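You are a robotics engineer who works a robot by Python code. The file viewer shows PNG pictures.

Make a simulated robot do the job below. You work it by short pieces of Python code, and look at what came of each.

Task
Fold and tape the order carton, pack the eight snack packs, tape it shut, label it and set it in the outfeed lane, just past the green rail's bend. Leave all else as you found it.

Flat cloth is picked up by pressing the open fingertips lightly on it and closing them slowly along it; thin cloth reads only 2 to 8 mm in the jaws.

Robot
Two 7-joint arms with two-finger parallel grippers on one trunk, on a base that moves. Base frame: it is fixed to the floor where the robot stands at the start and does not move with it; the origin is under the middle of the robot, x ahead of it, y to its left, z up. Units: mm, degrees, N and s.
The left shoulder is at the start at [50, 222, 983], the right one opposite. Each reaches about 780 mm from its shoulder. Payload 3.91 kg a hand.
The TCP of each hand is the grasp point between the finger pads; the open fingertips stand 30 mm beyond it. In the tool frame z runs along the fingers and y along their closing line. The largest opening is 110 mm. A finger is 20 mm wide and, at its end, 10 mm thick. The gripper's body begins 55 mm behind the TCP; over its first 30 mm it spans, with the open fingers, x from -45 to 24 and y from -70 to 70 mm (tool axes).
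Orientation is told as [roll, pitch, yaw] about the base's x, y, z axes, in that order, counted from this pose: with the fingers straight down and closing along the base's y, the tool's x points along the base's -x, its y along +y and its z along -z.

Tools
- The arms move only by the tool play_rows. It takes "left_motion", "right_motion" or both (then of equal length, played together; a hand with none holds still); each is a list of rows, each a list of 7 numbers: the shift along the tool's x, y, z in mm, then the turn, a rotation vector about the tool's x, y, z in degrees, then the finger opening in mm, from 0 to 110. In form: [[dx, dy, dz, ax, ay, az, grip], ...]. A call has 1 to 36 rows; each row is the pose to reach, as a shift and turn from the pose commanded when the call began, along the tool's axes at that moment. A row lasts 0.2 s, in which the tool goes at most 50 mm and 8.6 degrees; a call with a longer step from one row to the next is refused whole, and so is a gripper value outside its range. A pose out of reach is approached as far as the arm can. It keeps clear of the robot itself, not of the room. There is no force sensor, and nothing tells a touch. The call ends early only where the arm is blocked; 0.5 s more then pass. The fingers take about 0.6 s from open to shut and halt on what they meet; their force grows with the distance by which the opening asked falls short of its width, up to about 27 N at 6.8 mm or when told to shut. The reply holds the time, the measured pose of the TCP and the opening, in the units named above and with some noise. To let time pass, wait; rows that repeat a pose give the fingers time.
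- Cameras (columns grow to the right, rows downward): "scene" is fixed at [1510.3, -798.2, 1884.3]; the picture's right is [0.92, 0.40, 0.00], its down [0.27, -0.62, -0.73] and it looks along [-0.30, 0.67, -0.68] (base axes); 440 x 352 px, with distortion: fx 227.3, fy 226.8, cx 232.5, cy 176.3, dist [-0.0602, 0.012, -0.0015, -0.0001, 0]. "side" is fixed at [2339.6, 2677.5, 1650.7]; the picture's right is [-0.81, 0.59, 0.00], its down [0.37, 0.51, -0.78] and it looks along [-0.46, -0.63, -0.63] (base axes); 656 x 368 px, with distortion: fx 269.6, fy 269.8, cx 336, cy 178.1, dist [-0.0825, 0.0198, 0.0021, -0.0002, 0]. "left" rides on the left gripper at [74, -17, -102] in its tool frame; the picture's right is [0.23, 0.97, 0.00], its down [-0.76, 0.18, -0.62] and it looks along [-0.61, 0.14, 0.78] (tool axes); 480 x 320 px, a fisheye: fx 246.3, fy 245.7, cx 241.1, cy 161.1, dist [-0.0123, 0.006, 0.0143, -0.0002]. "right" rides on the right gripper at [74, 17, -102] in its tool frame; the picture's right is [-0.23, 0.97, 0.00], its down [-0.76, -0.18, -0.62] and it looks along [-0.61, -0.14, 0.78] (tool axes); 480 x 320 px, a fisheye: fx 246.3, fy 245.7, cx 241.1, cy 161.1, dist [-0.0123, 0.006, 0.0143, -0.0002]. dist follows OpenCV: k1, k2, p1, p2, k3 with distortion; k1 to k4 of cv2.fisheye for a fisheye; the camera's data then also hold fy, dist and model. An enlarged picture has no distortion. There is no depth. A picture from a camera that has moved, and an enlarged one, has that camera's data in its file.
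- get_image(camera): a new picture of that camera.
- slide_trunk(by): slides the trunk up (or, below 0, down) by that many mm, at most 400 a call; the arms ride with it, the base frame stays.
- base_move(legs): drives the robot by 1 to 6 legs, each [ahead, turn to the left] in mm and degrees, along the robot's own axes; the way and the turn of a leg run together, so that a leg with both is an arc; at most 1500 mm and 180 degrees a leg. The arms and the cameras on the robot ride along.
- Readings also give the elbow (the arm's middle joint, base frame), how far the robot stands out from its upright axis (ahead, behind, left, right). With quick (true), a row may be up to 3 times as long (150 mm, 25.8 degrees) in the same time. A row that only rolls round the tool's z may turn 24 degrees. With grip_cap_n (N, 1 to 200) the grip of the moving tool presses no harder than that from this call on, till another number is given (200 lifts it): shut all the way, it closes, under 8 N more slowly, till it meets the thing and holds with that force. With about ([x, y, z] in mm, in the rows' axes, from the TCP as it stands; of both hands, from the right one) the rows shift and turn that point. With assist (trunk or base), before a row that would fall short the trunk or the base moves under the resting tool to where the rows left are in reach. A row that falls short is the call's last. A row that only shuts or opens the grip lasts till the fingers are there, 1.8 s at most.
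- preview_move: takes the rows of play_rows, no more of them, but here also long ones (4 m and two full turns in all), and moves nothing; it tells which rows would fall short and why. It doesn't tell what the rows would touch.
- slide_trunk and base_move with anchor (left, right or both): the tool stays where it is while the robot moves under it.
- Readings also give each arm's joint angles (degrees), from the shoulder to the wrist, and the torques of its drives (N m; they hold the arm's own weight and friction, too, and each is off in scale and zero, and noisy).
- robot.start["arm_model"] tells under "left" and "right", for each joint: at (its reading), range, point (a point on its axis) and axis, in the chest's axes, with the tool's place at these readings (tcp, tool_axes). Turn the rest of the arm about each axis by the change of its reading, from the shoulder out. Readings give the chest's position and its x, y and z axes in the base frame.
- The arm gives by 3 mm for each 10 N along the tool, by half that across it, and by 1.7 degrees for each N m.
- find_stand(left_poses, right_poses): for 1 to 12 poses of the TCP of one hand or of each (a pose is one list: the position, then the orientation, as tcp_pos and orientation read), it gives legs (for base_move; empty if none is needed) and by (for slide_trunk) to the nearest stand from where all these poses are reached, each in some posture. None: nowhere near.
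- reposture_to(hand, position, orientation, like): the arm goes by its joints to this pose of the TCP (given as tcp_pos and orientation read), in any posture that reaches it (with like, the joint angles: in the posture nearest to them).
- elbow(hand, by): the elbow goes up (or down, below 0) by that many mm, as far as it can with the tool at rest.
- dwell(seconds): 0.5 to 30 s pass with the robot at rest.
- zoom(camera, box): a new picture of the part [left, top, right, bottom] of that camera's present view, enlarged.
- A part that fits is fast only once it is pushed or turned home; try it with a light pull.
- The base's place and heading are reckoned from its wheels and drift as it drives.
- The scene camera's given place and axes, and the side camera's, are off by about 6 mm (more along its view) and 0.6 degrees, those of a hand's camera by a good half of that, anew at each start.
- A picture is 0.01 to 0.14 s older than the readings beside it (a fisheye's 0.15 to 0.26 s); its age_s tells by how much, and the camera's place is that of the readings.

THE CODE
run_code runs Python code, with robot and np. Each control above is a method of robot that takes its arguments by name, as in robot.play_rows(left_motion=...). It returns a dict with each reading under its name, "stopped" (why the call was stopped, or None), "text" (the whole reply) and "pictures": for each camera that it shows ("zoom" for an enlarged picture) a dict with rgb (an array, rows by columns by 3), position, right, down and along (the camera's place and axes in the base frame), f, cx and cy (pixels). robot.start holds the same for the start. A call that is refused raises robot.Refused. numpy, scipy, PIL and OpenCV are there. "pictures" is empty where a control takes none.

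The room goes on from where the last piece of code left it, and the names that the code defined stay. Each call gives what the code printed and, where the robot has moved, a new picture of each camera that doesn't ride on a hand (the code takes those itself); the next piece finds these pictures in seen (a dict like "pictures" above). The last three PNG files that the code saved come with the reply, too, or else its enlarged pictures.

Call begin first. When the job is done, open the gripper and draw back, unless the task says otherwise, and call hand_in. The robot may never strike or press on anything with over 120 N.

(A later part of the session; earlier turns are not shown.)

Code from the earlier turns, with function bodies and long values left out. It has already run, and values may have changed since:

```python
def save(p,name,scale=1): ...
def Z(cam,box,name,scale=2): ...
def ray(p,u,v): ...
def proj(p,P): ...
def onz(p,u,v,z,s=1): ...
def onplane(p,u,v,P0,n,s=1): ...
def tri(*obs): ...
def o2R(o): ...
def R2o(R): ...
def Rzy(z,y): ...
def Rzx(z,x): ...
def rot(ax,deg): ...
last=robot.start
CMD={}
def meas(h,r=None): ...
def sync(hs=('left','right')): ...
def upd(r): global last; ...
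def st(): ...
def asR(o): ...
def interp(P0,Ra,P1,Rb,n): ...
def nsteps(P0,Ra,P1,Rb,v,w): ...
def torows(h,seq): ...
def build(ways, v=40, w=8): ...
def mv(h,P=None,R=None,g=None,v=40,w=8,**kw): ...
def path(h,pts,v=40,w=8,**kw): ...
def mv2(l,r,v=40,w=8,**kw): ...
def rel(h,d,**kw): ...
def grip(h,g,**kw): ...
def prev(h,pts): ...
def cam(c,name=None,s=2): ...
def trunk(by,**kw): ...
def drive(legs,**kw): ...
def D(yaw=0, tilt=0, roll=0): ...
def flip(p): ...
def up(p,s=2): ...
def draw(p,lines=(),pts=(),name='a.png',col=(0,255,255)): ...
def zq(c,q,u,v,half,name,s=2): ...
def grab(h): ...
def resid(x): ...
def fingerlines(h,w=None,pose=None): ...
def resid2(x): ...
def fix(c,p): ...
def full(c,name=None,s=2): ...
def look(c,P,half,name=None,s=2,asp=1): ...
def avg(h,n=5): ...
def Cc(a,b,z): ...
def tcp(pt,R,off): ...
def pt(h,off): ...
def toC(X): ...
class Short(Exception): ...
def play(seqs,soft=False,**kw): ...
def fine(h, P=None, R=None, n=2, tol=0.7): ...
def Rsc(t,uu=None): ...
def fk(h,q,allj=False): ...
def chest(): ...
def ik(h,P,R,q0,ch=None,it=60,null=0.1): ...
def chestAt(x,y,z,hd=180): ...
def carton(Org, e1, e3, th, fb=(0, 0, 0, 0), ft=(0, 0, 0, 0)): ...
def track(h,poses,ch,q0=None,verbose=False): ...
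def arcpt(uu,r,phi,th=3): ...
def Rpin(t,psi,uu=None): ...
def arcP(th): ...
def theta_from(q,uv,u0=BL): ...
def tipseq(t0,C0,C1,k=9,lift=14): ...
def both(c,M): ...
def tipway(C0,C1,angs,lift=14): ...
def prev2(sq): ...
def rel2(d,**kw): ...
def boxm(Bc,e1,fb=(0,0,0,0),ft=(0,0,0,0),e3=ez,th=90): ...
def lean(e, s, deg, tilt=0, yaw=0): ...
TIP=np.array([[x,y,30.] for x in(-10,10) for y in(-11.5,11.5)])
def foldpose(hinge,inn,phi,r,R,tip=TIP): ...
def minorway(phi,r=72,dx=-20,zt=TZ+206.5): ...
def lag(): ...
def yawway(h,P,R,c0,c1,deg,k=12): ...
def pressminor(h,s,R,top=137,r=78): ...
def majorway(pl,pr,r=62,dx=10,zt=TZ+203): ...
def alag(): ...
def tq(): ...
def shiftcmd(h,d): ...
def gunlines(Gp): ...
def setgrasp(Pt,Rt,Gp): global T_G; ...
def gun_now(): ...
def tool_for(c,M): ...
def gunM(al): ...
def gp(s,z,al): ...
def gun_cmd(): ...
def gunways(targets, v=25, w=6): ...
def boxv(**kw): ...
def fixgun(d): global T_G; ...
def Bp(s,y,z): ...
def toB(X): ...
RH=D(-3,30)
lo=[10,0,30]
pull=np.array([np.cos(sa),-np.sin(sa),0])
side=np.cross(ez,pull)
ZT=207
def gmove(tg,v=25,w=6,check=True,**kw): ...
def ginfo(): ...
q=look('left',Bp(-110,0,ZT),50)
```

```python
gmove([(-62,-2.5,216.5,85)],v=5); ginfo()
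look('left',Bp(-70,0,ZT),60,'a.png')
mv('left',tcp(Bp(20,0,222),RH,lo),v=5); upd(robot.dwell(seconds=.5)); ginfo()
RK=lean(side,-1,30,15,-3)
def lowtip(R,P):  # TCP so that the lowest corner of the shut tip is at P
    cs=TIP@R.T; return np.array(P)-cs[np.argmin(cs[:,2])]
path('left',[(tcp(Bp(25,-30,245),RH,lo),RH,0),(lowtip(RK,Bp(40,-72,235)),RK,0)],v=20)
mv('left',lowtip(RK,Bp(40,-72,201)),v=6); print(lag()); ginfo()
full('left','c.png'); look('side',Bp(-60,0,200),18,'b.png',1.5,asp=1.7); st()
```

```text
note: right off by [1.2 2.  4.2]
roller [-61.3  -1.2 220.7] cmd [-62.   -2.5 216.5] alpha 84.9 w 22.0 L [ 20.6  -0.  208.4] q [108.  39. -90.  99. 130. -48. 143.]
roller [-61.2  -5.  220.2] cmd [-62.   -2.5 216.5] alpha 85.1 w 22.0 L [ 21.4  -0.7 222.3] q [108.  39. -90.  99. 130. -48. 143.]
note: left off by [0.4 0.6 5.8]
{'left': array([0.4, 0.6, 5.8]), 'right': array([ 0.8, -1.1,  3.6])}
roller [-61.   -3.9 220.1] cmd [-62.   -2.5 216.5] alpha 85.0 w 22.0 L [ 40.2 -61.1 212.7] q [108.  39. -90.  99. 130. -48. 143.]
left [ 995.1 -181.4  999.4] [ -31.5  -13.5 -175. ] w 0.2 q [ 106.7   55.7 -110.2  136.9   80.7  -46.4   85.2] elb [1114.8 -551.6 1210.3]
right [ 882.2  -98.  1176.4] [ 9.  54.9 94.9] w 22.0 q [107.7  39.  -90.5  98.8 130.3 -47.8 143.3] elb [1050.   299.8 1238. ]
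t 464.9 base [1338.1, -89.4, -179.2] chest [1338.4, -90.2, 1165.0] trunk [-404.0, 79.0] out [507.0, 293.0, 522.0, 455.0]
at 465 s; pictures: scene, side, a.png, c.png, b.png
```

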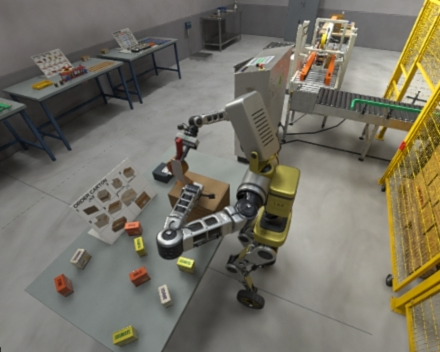

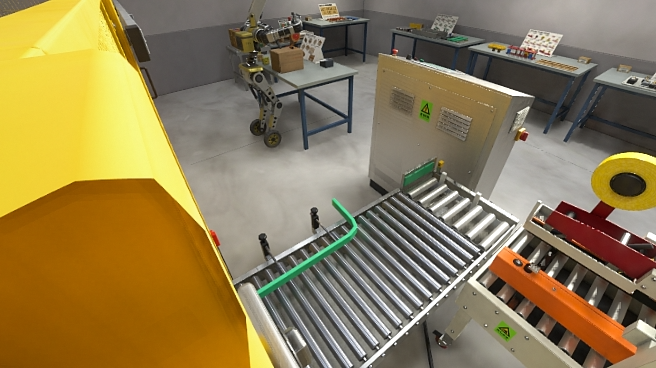

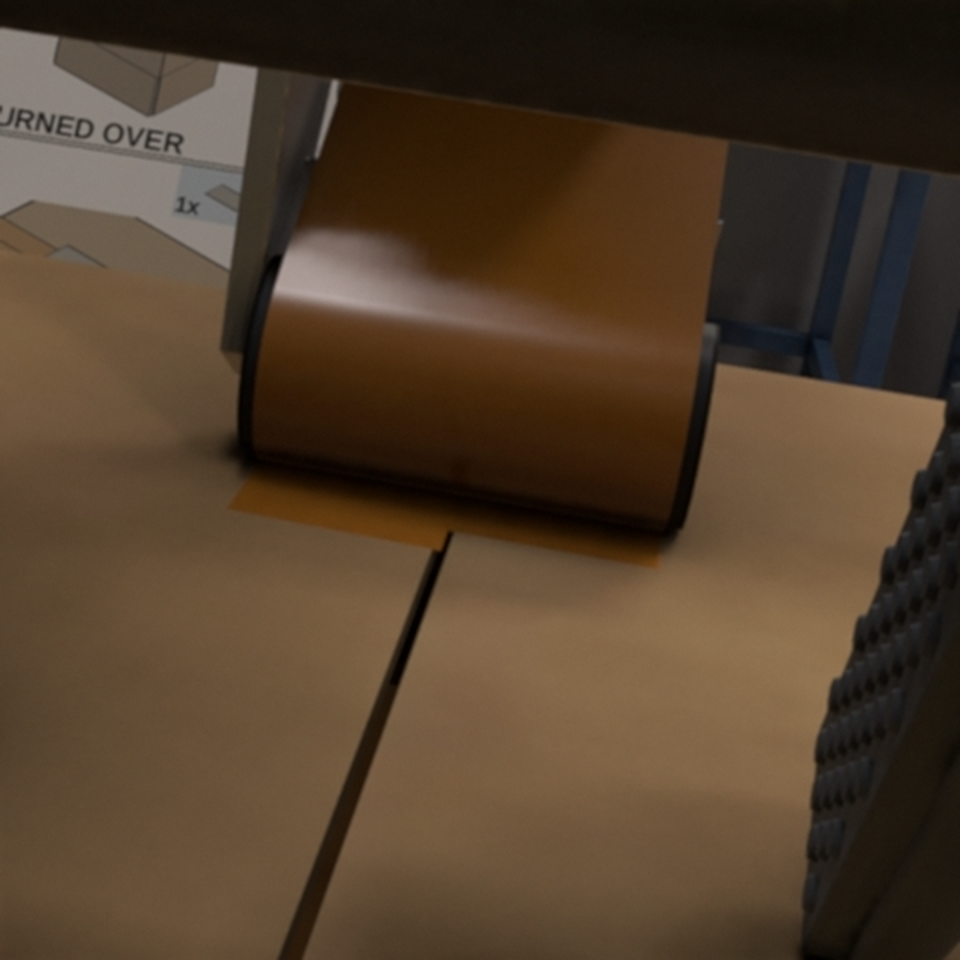

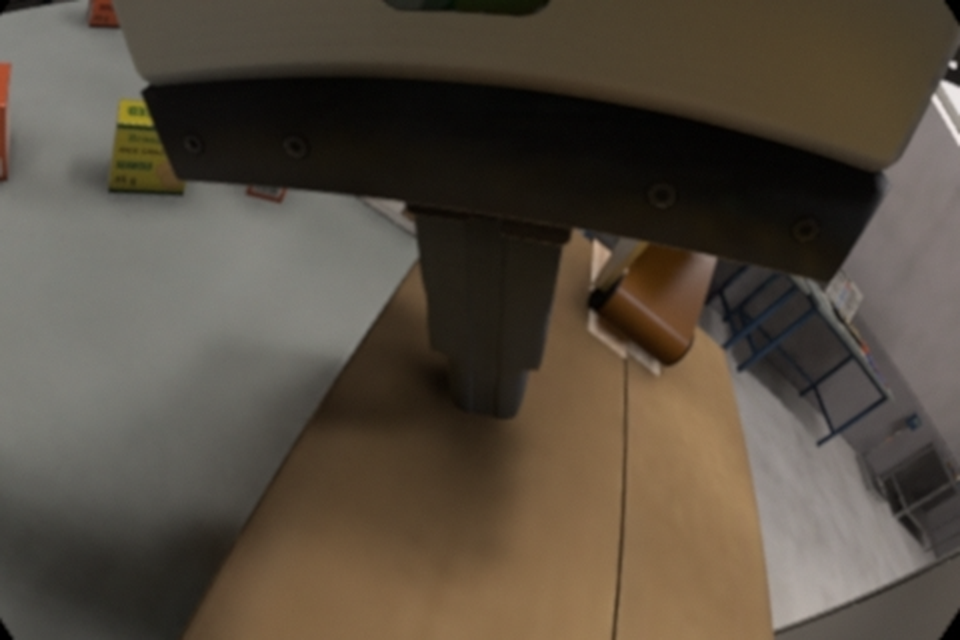

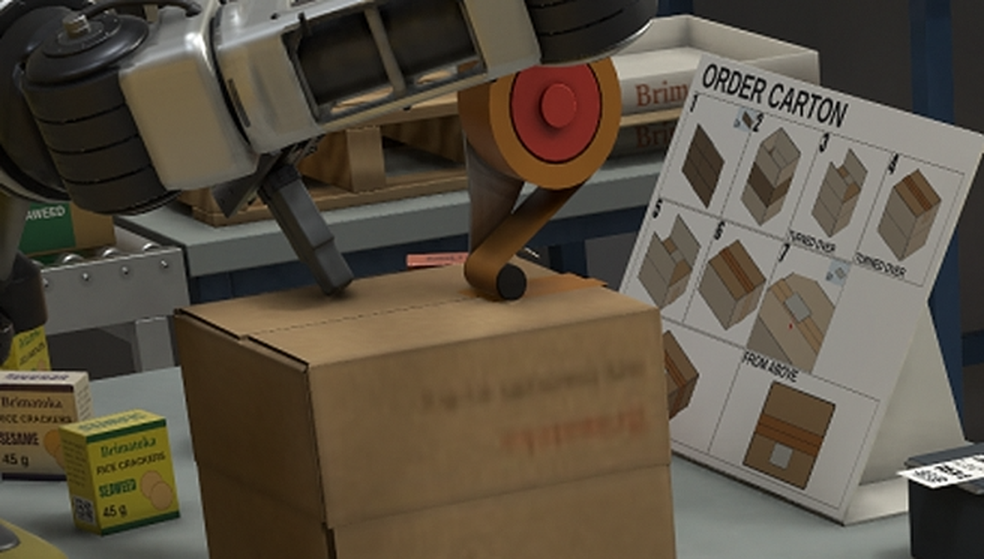

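```python
gmove([(0,-2.5,216.5,78)],v=5); ginfo()
keep={h:CMD[h] for h in CMD}; print(tq())
r=upd(robot.base_move(legs=[[-170,0]],anchor='both')); print(r['text'])
print(lag(),alag()); ginfo()
full('left','c.png'); look('side',Bp(0,0,200),20,'b.png',1.5,asp=1.7)
```

```text
note: right off by [-0.6 -0.2  5.2]
roller [ -2.1  -4.3 221.8] cmd [  0.   -2.5 216.5] alpha 77.6 w 22.0 L [ 40.2 -61.5 212.7] q [118.  46. -96. 122. 118. -36. 160.]
{'left': array([ 5.6, -2.5,  2.3, -0.7, -0.1, -0.4,  0.2]), 'right': array([ 7.2, -0.8,  4. , -1. ,  0.3,  0. ,  0. ])}
t: 471.8
left_tcp_pos: [994.1, -179.8, 999.2]
left_orientation: [-31.3, -13.4, -175.3]
left_width: 0.2
left_joint angles: [98.5, 40.9, -103.5, 96.2, 103.5, -48.5, 51.0]
left_joint torques: [9.61, -1.28, 3.58, -0.3, -0.27, -0.23, 0.21]
left_elbow: [1224.8, -494.4, 1199.4]
right_tcp_pos: [968.4, -99.5, 1178.2]
right_orientation: [21.0, 53.4, 104.2]
right_width: 22.0
right_joint angles: [102.3, 29.8, -86.8, 78.9, 128.5, -52.2, 129.6]
right_joint torques: [12.54, -0.16, 4.9, -0.58, -0.08, 0.18, -0.12]
right_elbow: [1192.3, 262.1, 1225.7]
trunk travel left (down, up): [-408.0, 74.0]
robot x, y, heading: [1507.3, -89.5, -179.5]
stands out: [587.0, 293.0, 470.0, 417.0]
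chest position: [1506.6, -87.4, 1165.8]
chest axes: [[-1.0, -0.0092, 0.001], [0.0092, -1.0, 0.0001], [0.001, 0.0001, 1.0]]
{'left': array([-0.6,  2.2,  5.6]), 'right': array([1. , 1.5, 4.8])} {'left': array([ 0.4,  0.3, -0.1]), 'right': array([-0.2,  0.2, -0.2])}
roller [  0.4  -1.5 221.3] cmd [  0.   -2.5 216.5] alpha 77.9 w 22.0 L [ 39.3 -59.7 212.4] q [102.  30. -87.  79. 128. -52. 130.]
at 472 s; pictures: scene, side, c.png, b.png
```

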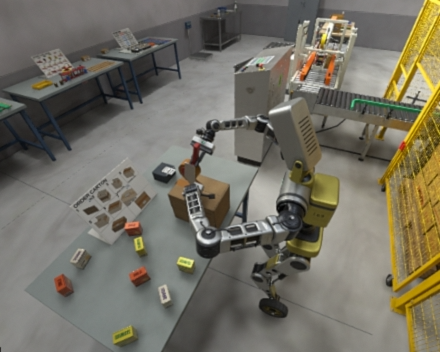

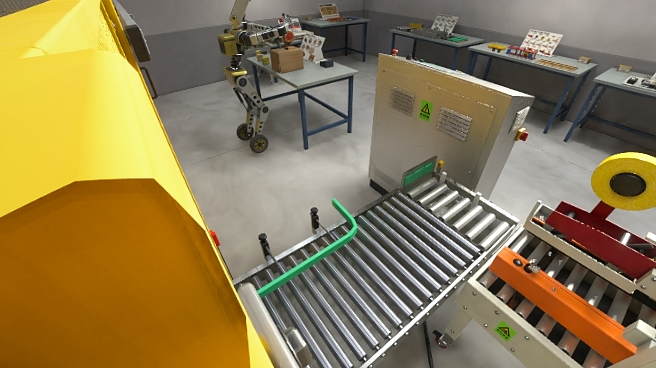

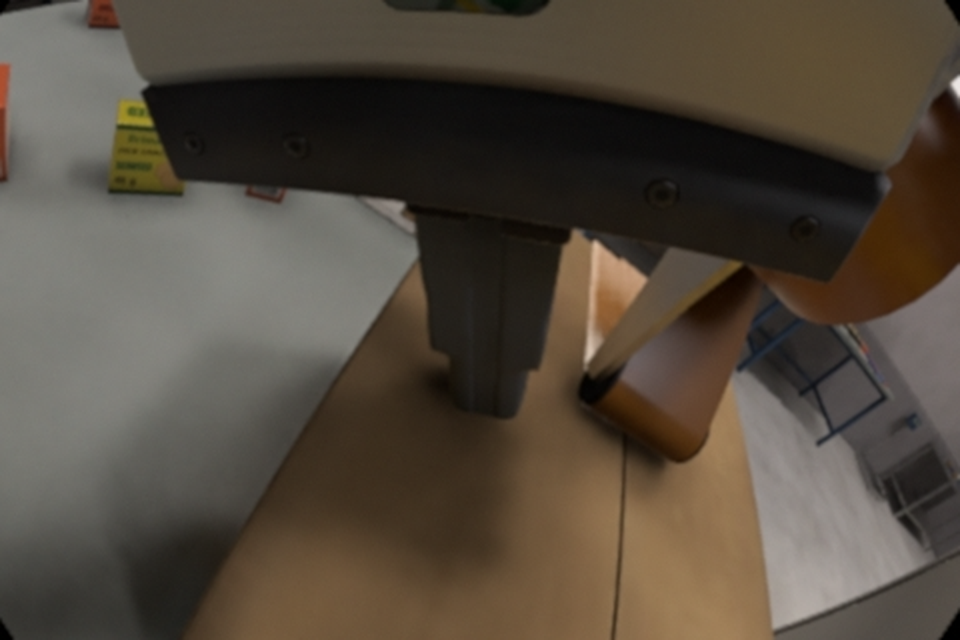

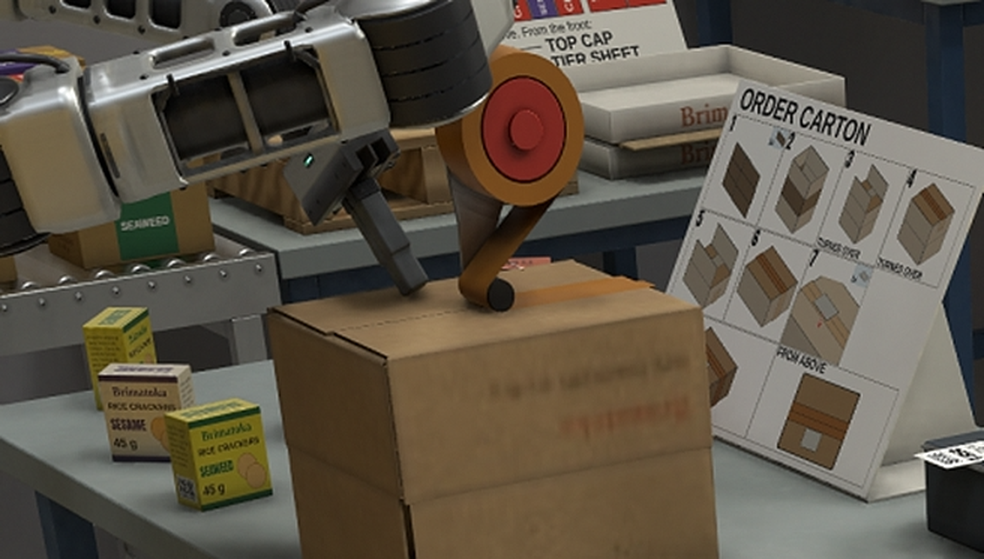

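```python
gmove([(45,-2.5,216.5,72)],v=5); ginfo(); full('left','a.png')
gmove([(85,-2.5,216,64)],v=5); ginfo(); st()
look('side',Bp(40,0,200),22,'b.png',1.5,asp=1.7)
sq=[tool_for(Bp(s,0,z),gunM(al)) for s,z,al in[(85,220,64),(140,220,45),(153,205,38),(153,155,38),(158,155,60)]]
for bx in (1600,1630,1660):
    print(bx,track('right',sq,chestAt(bx,-88,1165))[0],track('left',[CMD['left']],chestAt(bx,-88,1165))[0])
track('right',sq,chestAt(1640,-88,1165),verbose=True);
```

```text
note: right off by [-0.   2.   5.1]
roller [ 44.5  -1.9 221.7] cmd [ 45.   -2.5 216.5] alpha 71.9 w 22.0 L [ 38.5 -59.1 213.1] q [106.  38. -90. 101. 119. -42. 141.]
note: right off by [-0.9  2.7  4. ]
roller [ 82.4  -0.8 220.5] cmd [ 85.   -2.5 216. ] alpha 63.5 w 22.0 L [ 38.4 -59.1 213. ] q [115.  44. -98. 120. 100. -30. 160.]
left [ 993.3 -179.2  999.7] [ -31.4  -13.4 -175.3] w 0.2 q [  98.3   40.9 -103.4   96.2  103.5  -48.4   51. ] elb [1224.3 -494.9 1199. ]
right [1098.9 -104.5 1169.3] [ 41.5  47.4 120.2] w 22.0 q [114.6  43.8 -97.5 120.3 100.3 -30.5 160.2] elb [1242.7  324.5 1262. ]
t 476.3 base [1507.3, -89.5, -179.5] chest [1505.9, -88.3, 1167.0] trunk [-408.0, 74.0] out [544.0, 293.0, 470.0, 476.0]
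1600 [0.  2.7] [ 0.  51.8]
1630 [0.  8.6] [ 0.  45.5]
1660 [ 0.  14.8] [ 0. 32.]
[100.  31. -85.  86. 116. -43. 128.] 0.0 44 [1330.  272. 1213.]
[ 82.  41. -70. 124.  65. -44. 160.] 0.0 12 [1354.  314. 1140.]
[ 53.  32. -49. 133.  48. -61. 149.] 0.0 11 [1373.  280. 1021.]
[ 35.  26. -41. 133.  42. -62. 135.] 0.0 11 [1420.  253.  951.]
[ 49.  18. -33. 113.  64. -77. 140.] 0.0 31 [1362.  215.  991.]
at 476 s; pictures: scene, side, a.png, b.png
```

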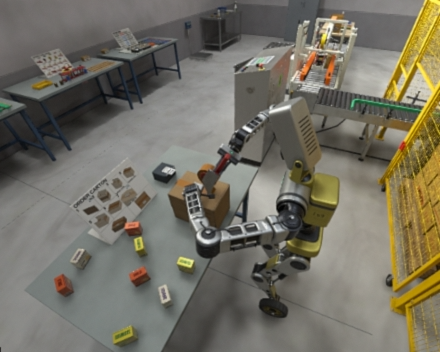

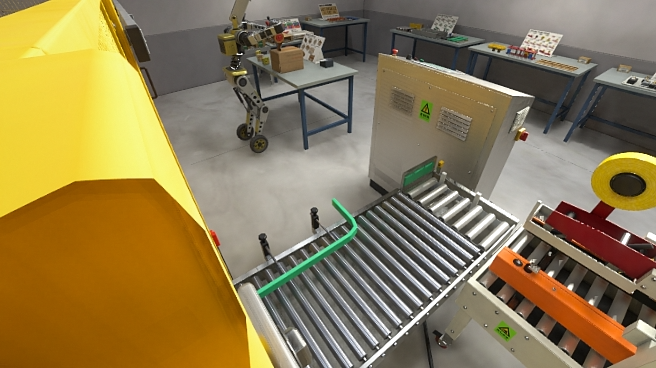

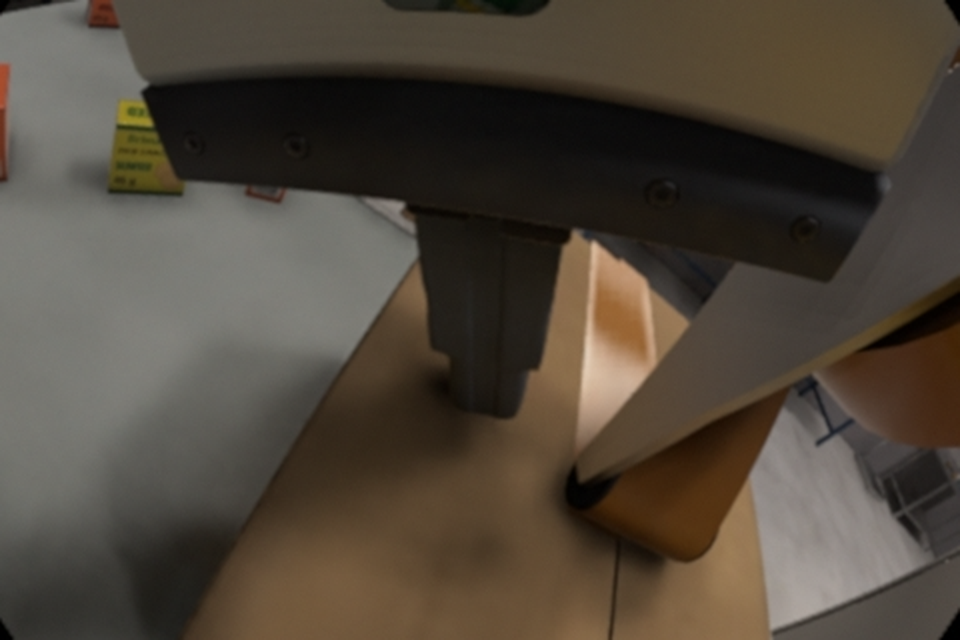

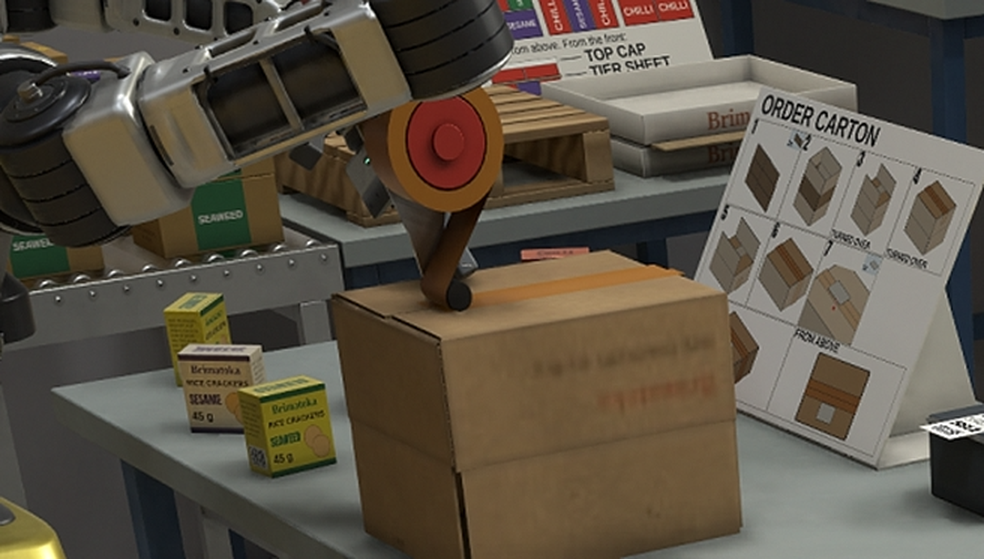

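```python
r=upd(robot.base_move(legs=[[-145,0]],anchor='both')); print(r['stopped'],r['robot x, y, heading']); print(lag()); ginfo()
gmove([(112,-3,215,53)],v=4,w=3); ginfo(); print(alag())
gmove([(138,-3,213.5,40)],v=4,w=3); ginfo(); print(alag())
look('side',Bp(100,0,200),20,'b.png',1.5,asp=1.7); look('scene',Bp(140,0,200),28,'c.png',2,asp=1.25); st()
```

```text
None [1650.3, -86.0, -179.4]
{'left': array([-1.7,  2.6,  6.3]), 'right': array([-1.6, -0.3,  4.3])}
roller [ 82.1  -3.7 220.7] cmd [ 85.   -2.5 216. ] alpha 63.6 w 22.0 L [ 38.  -59.3 213.2] q [101.  31. -88.  84. 119. -42. 125.]
note: right off by [-0.5  0.2  5.5]
roller [110.4  -3.4 221.1] cmd [112.  -3. 215.] alpha 52.6 w 22.0 L [ 38.1 -60.7 213.3] q [109.  38. -99. 106.  98. -25. 144.]
{'left': array([0.5, 0.5, 0. ]), 'right': array([-0.2,  0.4, -0. ])}
roller [134.5  -2.4 219.5] cmd [138.   -3.  213.5] alpha 38.8 w 22.0 L [ 38.1 -60.6 213.2] q [ 93.  43. -86. 126.  50. -34. 172.]
{'left': array([0.5, 0.5, 0. ]), 'right': array([0. , 1.2, 0. ])}
left [ 993.  -180.7  999.9] [ -31.4  -13.6 -175.2] w 0.2 q [ 90.2  15.1 -93.   39.  116.5 -63.6  18.1] elb [1310.3 -370.7 1163.8]
right [1224.8 -112.8 1127.4] [ 65.5  30.8 135.6] w 22.0 q [ 92.6  43.3 -86.3 126.3  50.1 -34.4 172. ] elb [1368.7  320.6 1177.8]
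t 483.9 base [1650.2, -86.0, -179.4] chest [1651.0, -86.2, 1165.0] trunk [-409.0, 73.0] out [690.0, 293.0, 341.0, 472.0]
at 484 s; pictures: scene, side, b.png, c.png
```

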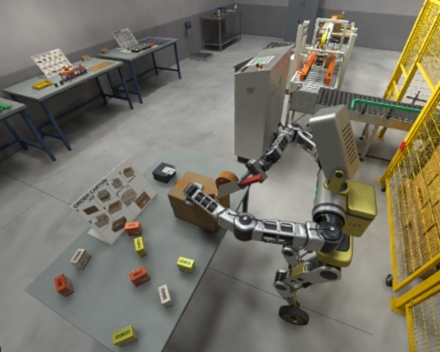

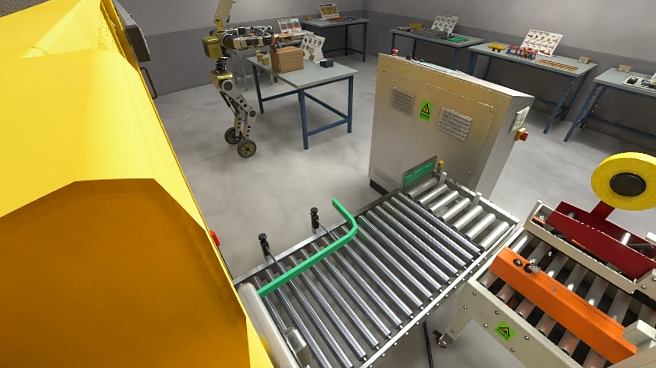

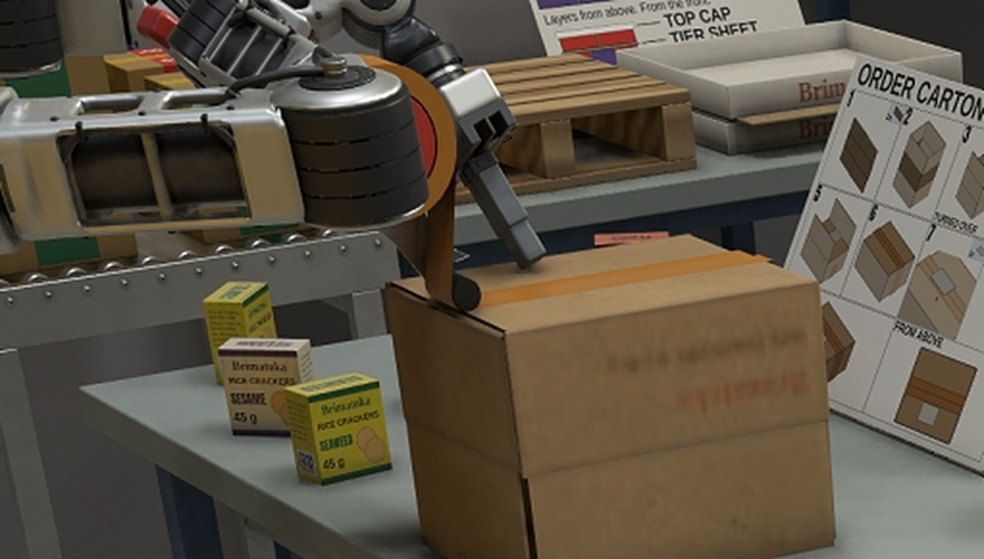

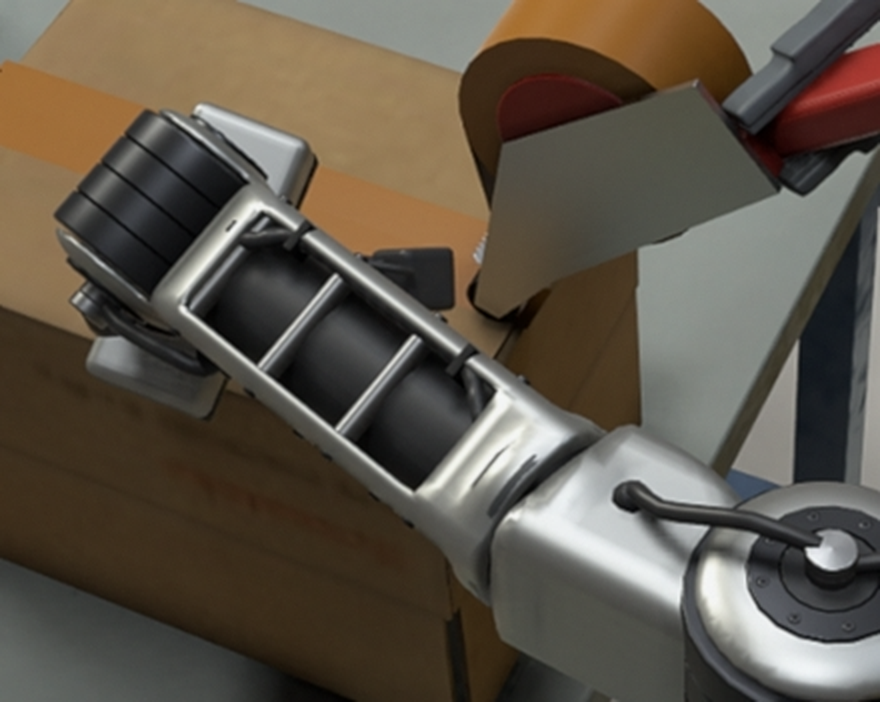

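```python
r=upd(robot.elbow(hand='right',by=-120)); print(r['stopped']); ginfo(); print(last['right_elbow'])
for s,z in [(144,213.5),(148,212),(151,209),(152,204),(152,198)]:
    gmove([(s,-3,z,35)],v=2,w=2); ginfo()
look('scene',Bp(140,0,200),22,'c.png',2,asp=1.25); look('side',Bp(130,0,200),14,'b.png',1.5,asp=1.7)
```

```text
None
roller [133.2  -2.3 219.9] cmd [138.   -3.  213.5] alpha 38.8 w 22.0 L [ 38.4 -60.3 213. ] q [ 62.  34. -53. 126.  54. -55. 149.]
[1364.5, 286.2, 1057.9]
roller [141.2  -4.3 219.3] cmd [144.   -3.  213.5] alpha 34.0 w 22.0 L [ 38.3 -60.4 213.1] q [ 58.  35. -54. 132.  45. -54. 150.]
roller [143.4  -3.7 218.3] cmd [148.  -3. 212.] alpha 33.6 w 22.0 L [ 38.4 -60.5 213.1] q [ 57.  35. -54. 132.  44. -55. 151.]
note: right off by [0.3 0.9 4.4]
roller [148.4  -3.3 216.4] cmd [151.  -3. 209.] alpha 33.8 w 22.0 L [ 38.5 -60.7 213.3] q [ 57.  35. -54. 133.  43. -55. 151.]
roller [155.   -2.3 200.8] cmd [152.  -3. 204.] alpha 36.5 w 22.0 L [ 37.7 -61.  213.1] q [ 56.  35. -54. 133.  45. -55. 152.]
roller [155.6  -3.6 193.9] cmd [152.  -3. 198.] alpha 36.4 w 22.0 L [ 37.7 -61.  213. ] q [ 55.  36. -55. 133.  44. -54. 152.]
at 490 s; pictures: scene, side, c.png, b.png
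```

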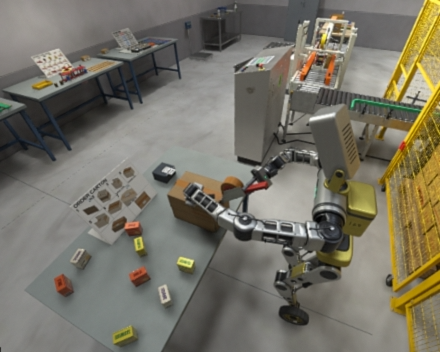

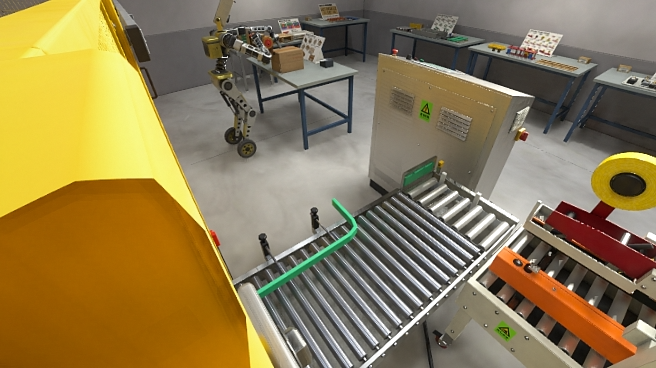

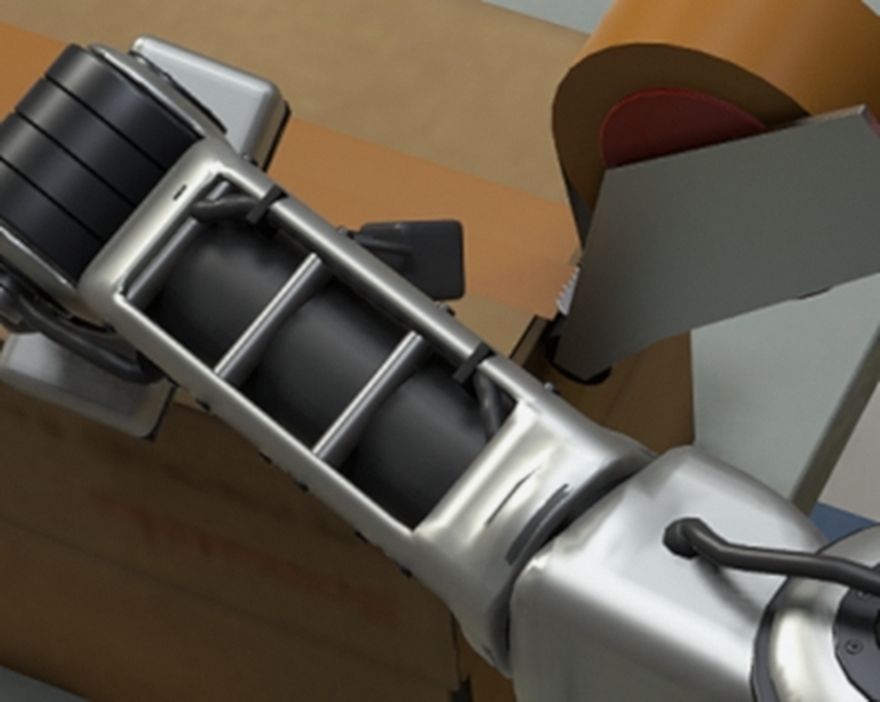

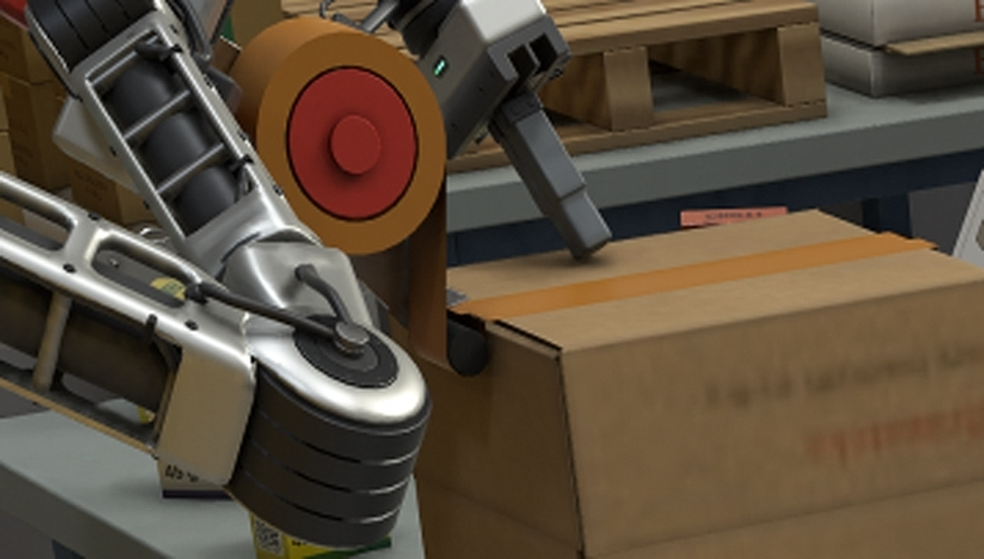

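```python
for z in (185,170,156):
    gmove([(151.5,-3,z,33)],v=3,w=2); ginfo()
look('scene',Bp(140,0,180),22,'c.png',2,asp=1.25); look('side',Bp(140,0,180),14,'b.png',1.5,asp=1.7)
```

```text
roller [152.8  -2.5 181. ] cmd [151.5  -3.  185. ] alpha 34.6 w 22.0 L [ 37.8 -60.7 213. ] q [ 51.  36. -56. 134.  39. -52. 150.]
roller [152.8  -3.9 168.5] cmd [151.5  -3.  170. ] alpha 34.5 w 22.0 L [ 37.8 -60.7 213. ] q [ 49.  37. -57. 133.  37. -50. 150.]
roller [153.2  -3.4 154.1] cmd [151.5  -3.  156. ] alpha 34.5 w 22.0 L [ 37.8 -60.7 213. ] q [ 47.  37. -58. 133.  35. -48. 150.]
at 494 s; pictures: scene, side, c.png, b.png
```

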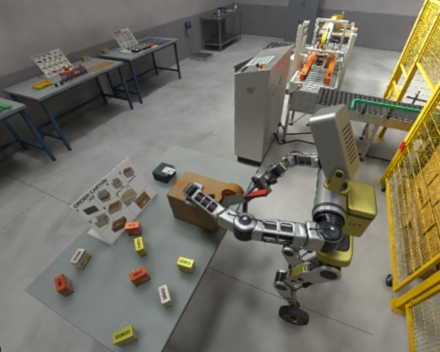

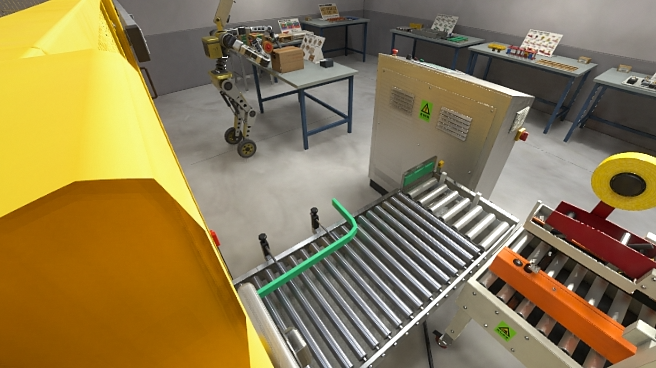

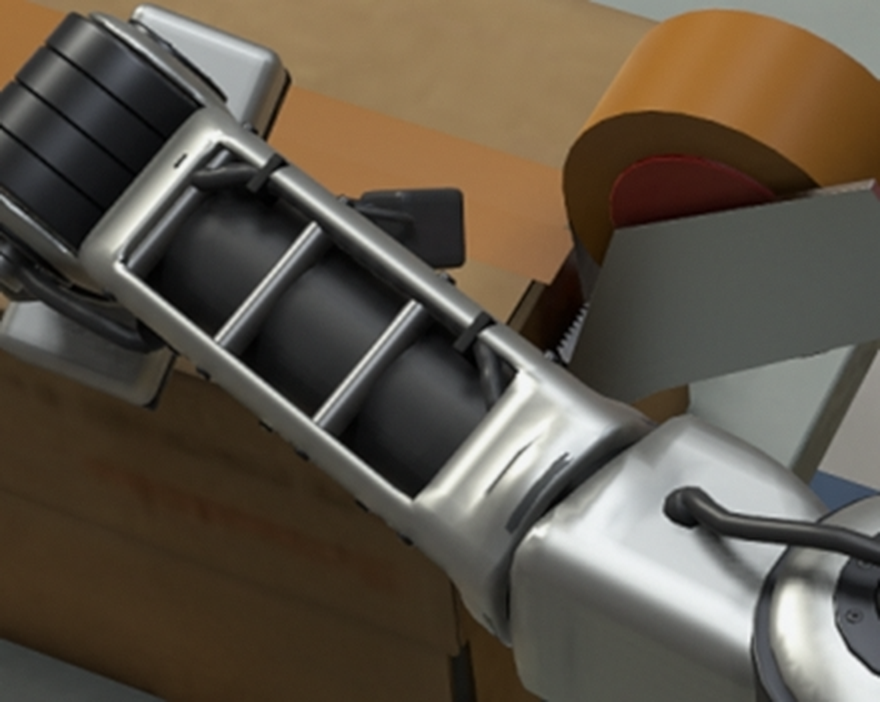

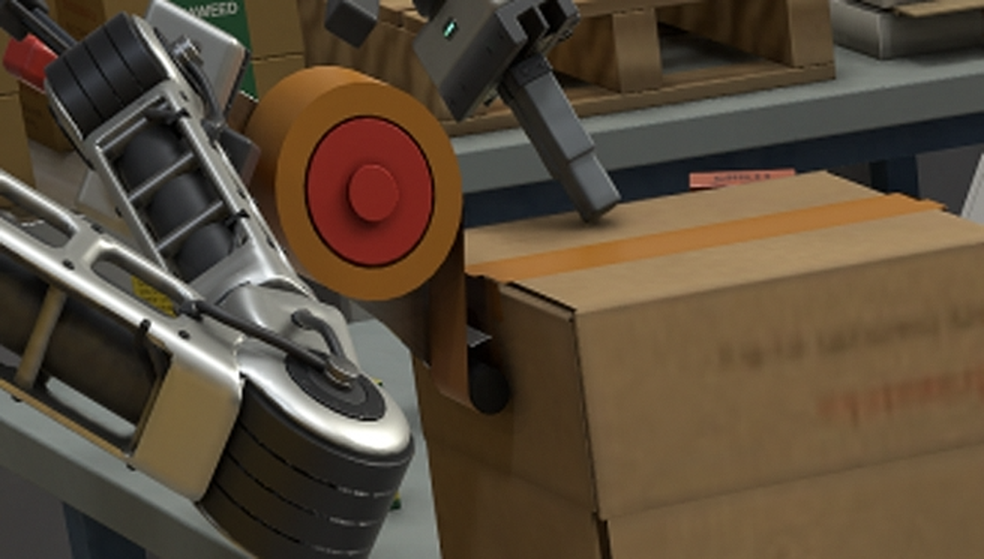

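```python
gmove([(151.5,-3,143,33)],v=3,w=2); ginfo()
for al,s in ((40,151.5),(45,151.5),(49,152.5),(53,154)):
    gmove([(s,-3,143,al)],v=3,w=2); ginfo()
look('side',Bp(140,0,180),14,'a.png',1.5,asp=1.7)
gmove([(160,-3,141,53)],v=2,w=2); ginfo()
gmove([(175,-3,138,53)],v=3,w=2); ginfo()
look('scene',Bp(150,0,180),22,'c.png',2,asp=1.25); look('side',Bp(150,0,180),14,'b.png',1.5,asp=1.7)
```

```text
roller [153.4  -3.5 140.1] cmd [151.5  -3.  143. ] alpha 34.5 w 22.0 L [ 37.8 -60.7 213. ] q [ 45.  37. -59. 132.  33. -46. 149.]
roller [153.7  -2.5 141.4] cmd [151.5  -3.  143. ] alpha 41.3 w 22.0 L [ 37.8 -60.7 213. ] q [ 51.  37. -58. 128.  45. -49. 149.]
roller [154.4  -2.8 141.8] cmd [151.5  -3.  143. ] alpha 46.5 w 22.0 L [ 37.8 -60.7 213. ] q [ 55.  36. -56. 124.  55. -50. 148.]
roller [155.2  -2.5 144. ] cmd [152.5  -3.  143. ] alpha 50.2 w 22.0 L [ 37.7 -60.9 213. ] q [ 58.  35. -56. 121.  60. -52. 148.]
note: right off by [0.9 1.3 4.6]
roller [157.9  -2.6 146.1] cmd [154.  -3. 143.] alpha 54.0 w 22.0 L [ 37.7 -61.1 213.2] q [ 60.  34. -55. 118.  66. -53. 147.]
note: right off by [-2.4  1.   3.4]
roller [157.   -2.3 144.7] cmd [160.  -3. 141.] alpha 52.8 w 22.0 L [ 37.9 -60.8 213. ] q [ 60.  35. -56. 119.  64. -53. 148.]
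note: right off by [-2.6 -0.1  3.1]
roller [171.9  -3.4 141.4] cmd [175.  -3. 138.] alpha 52.8 w 22.0 L [ 37.9 -60.8 213.1] q [ 58.  35. -56. 122.  61. -54. 151.]
at 504 s; pictures: scene, side, a.png, c.png, b.png
```

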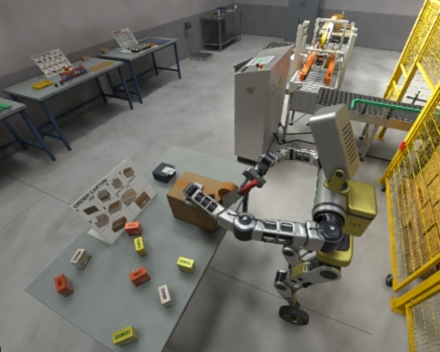

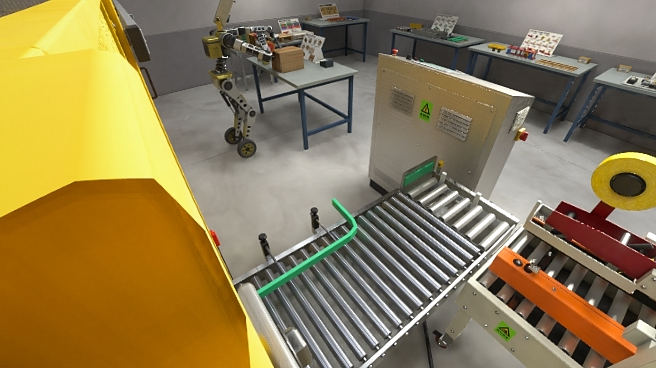

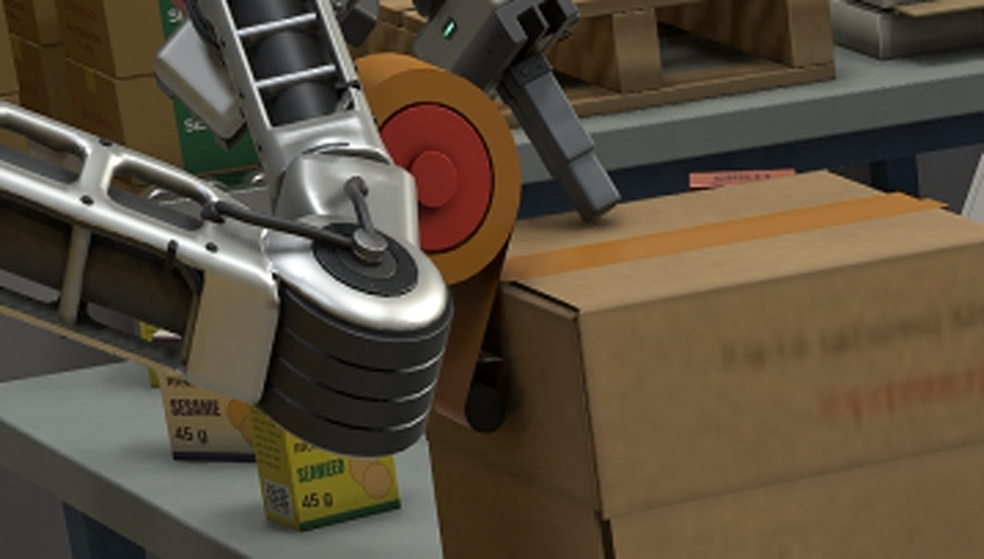

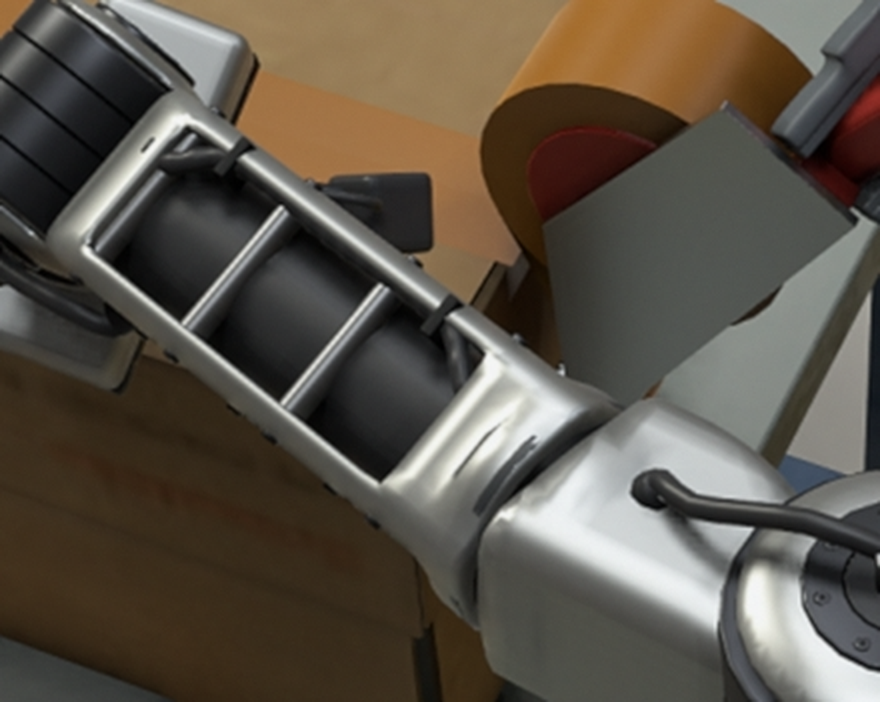

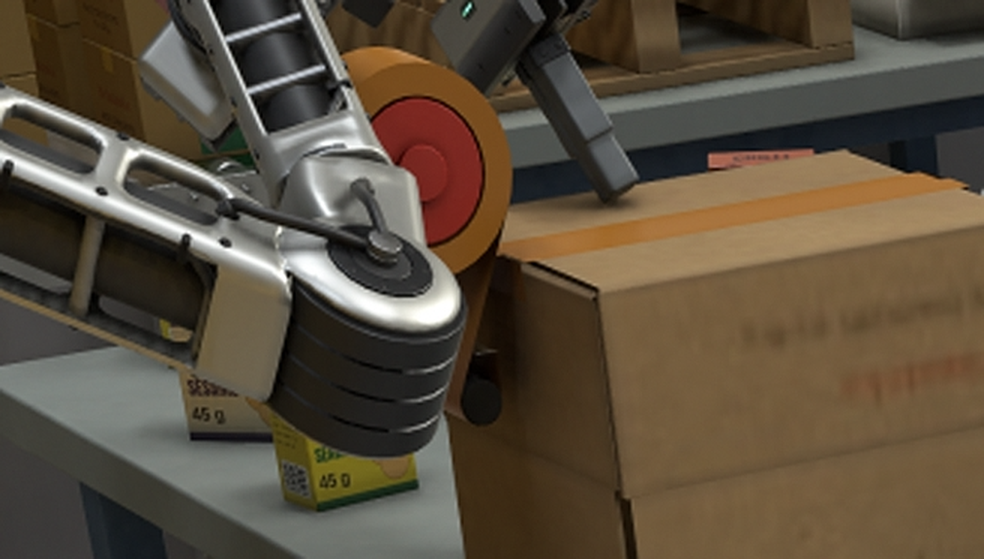

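```python
gmove([(185,20,140,58)],v=6,w=3); ginfo()
gmove([(170,150,170,70)],v=12,w=3); ginfo()
look('scene',Bp(150,50,180),30,'c.png',2,asp=1.25); look('side',Bp(100,0,180),20,'b.png',1.5,asp=1.7)
```

```text
roller [182.6  19.1 142.4] cmd [185.  20. 140.] alpha 57.6 w 22.0 L [ 37.9 -60.8 213. ] q [ 60.  39. -54. 121.  71. -54. 149.]
note: right off by [-1.8  2.8  3.4]
roller [166.5 151.7 173.7] cmd [170. 150. 170.] alpha 69.5 w 22.0 L [ 37.9 -60.6 213.1] q [ 63.  51. -41. 104. 106. -68. 127.]
at 508 s; pictures: scene, side, c.png, b.png
```

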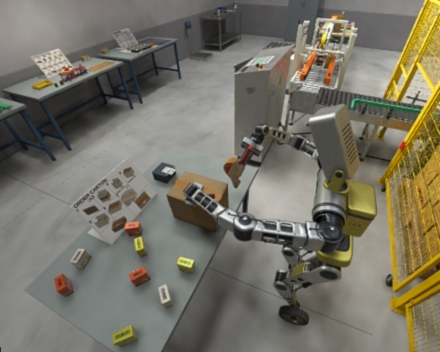

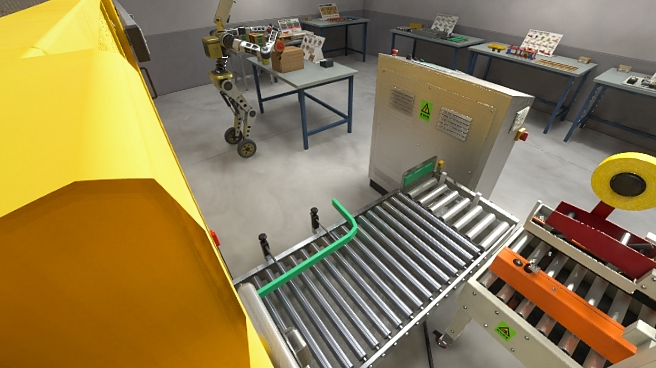

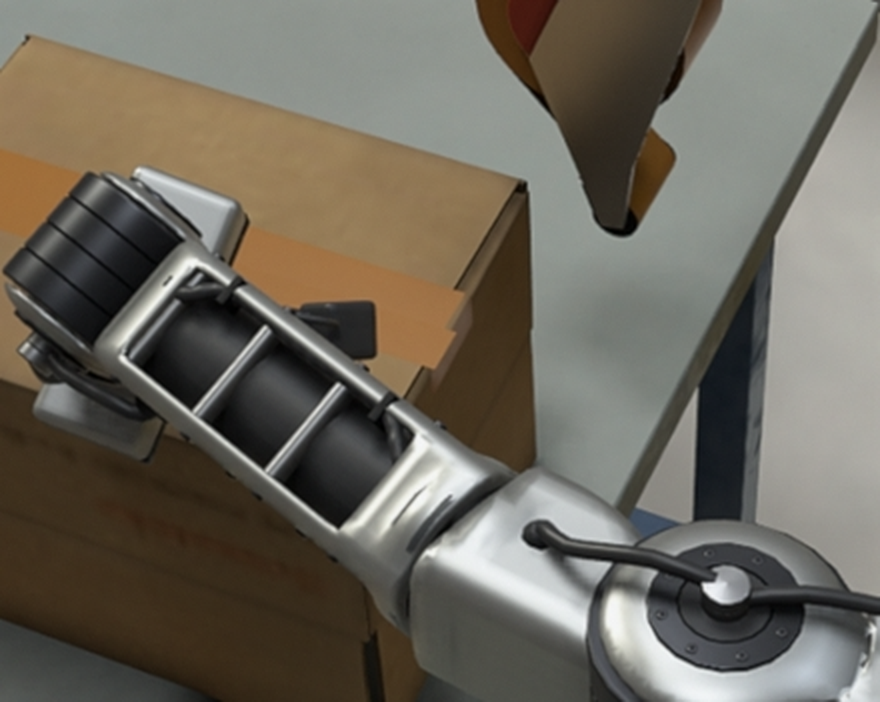

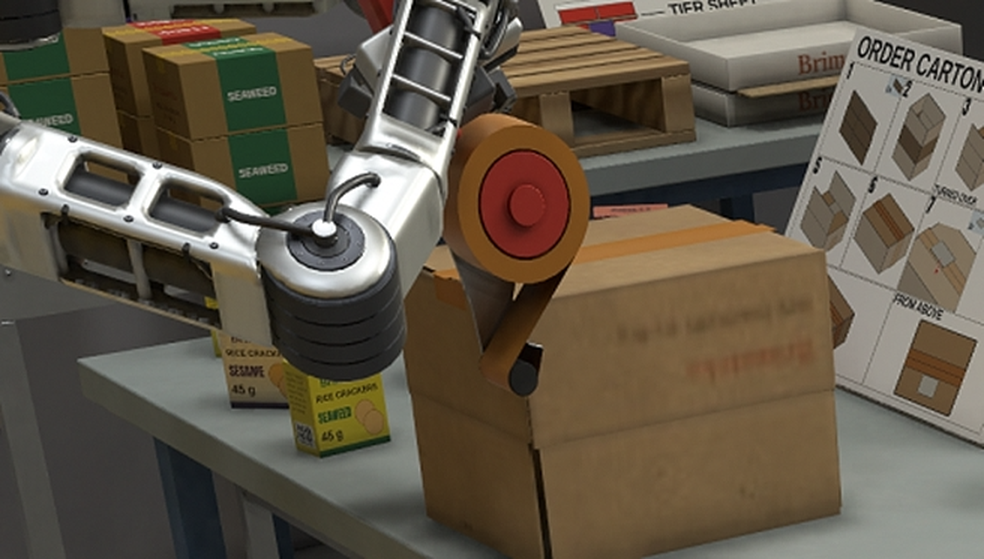

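```python
shiftcmd('right',[-2.3,1.2,3.3])
rel('left',[0,0,12],v=4); rel('left',[10,-10,50],v=15); print(lag())
path('left',[([1130,-180,1060],D(0,25),110),([1215,-120,950],D(0,38),110)]); upd(robot.dwell(seconds=.5)); print(lag())
q=look('left',Bp(145,0,170),75,'a.png'); full('left','b.png'); look('scene',Bp(0,0,200),40,'c.png',2,asp=1.25)
```

```text
note: left off by [-1.5  2.3  4.3]
note: left off by [-0.1  1.7  4.8]
{'left': array([-0.1,  1.7,  4.8]), 'right': array([0.7, 1.3, 0.2])}
note: left off by [-4.4  1.7  3.8]
{'left': array([-4.2,  3.4,  5.1]), 'right': array([ 0.4,  1.3, -0.2])}
at 513 s; pictures: scene, side, a.png, b.png, c.png
```

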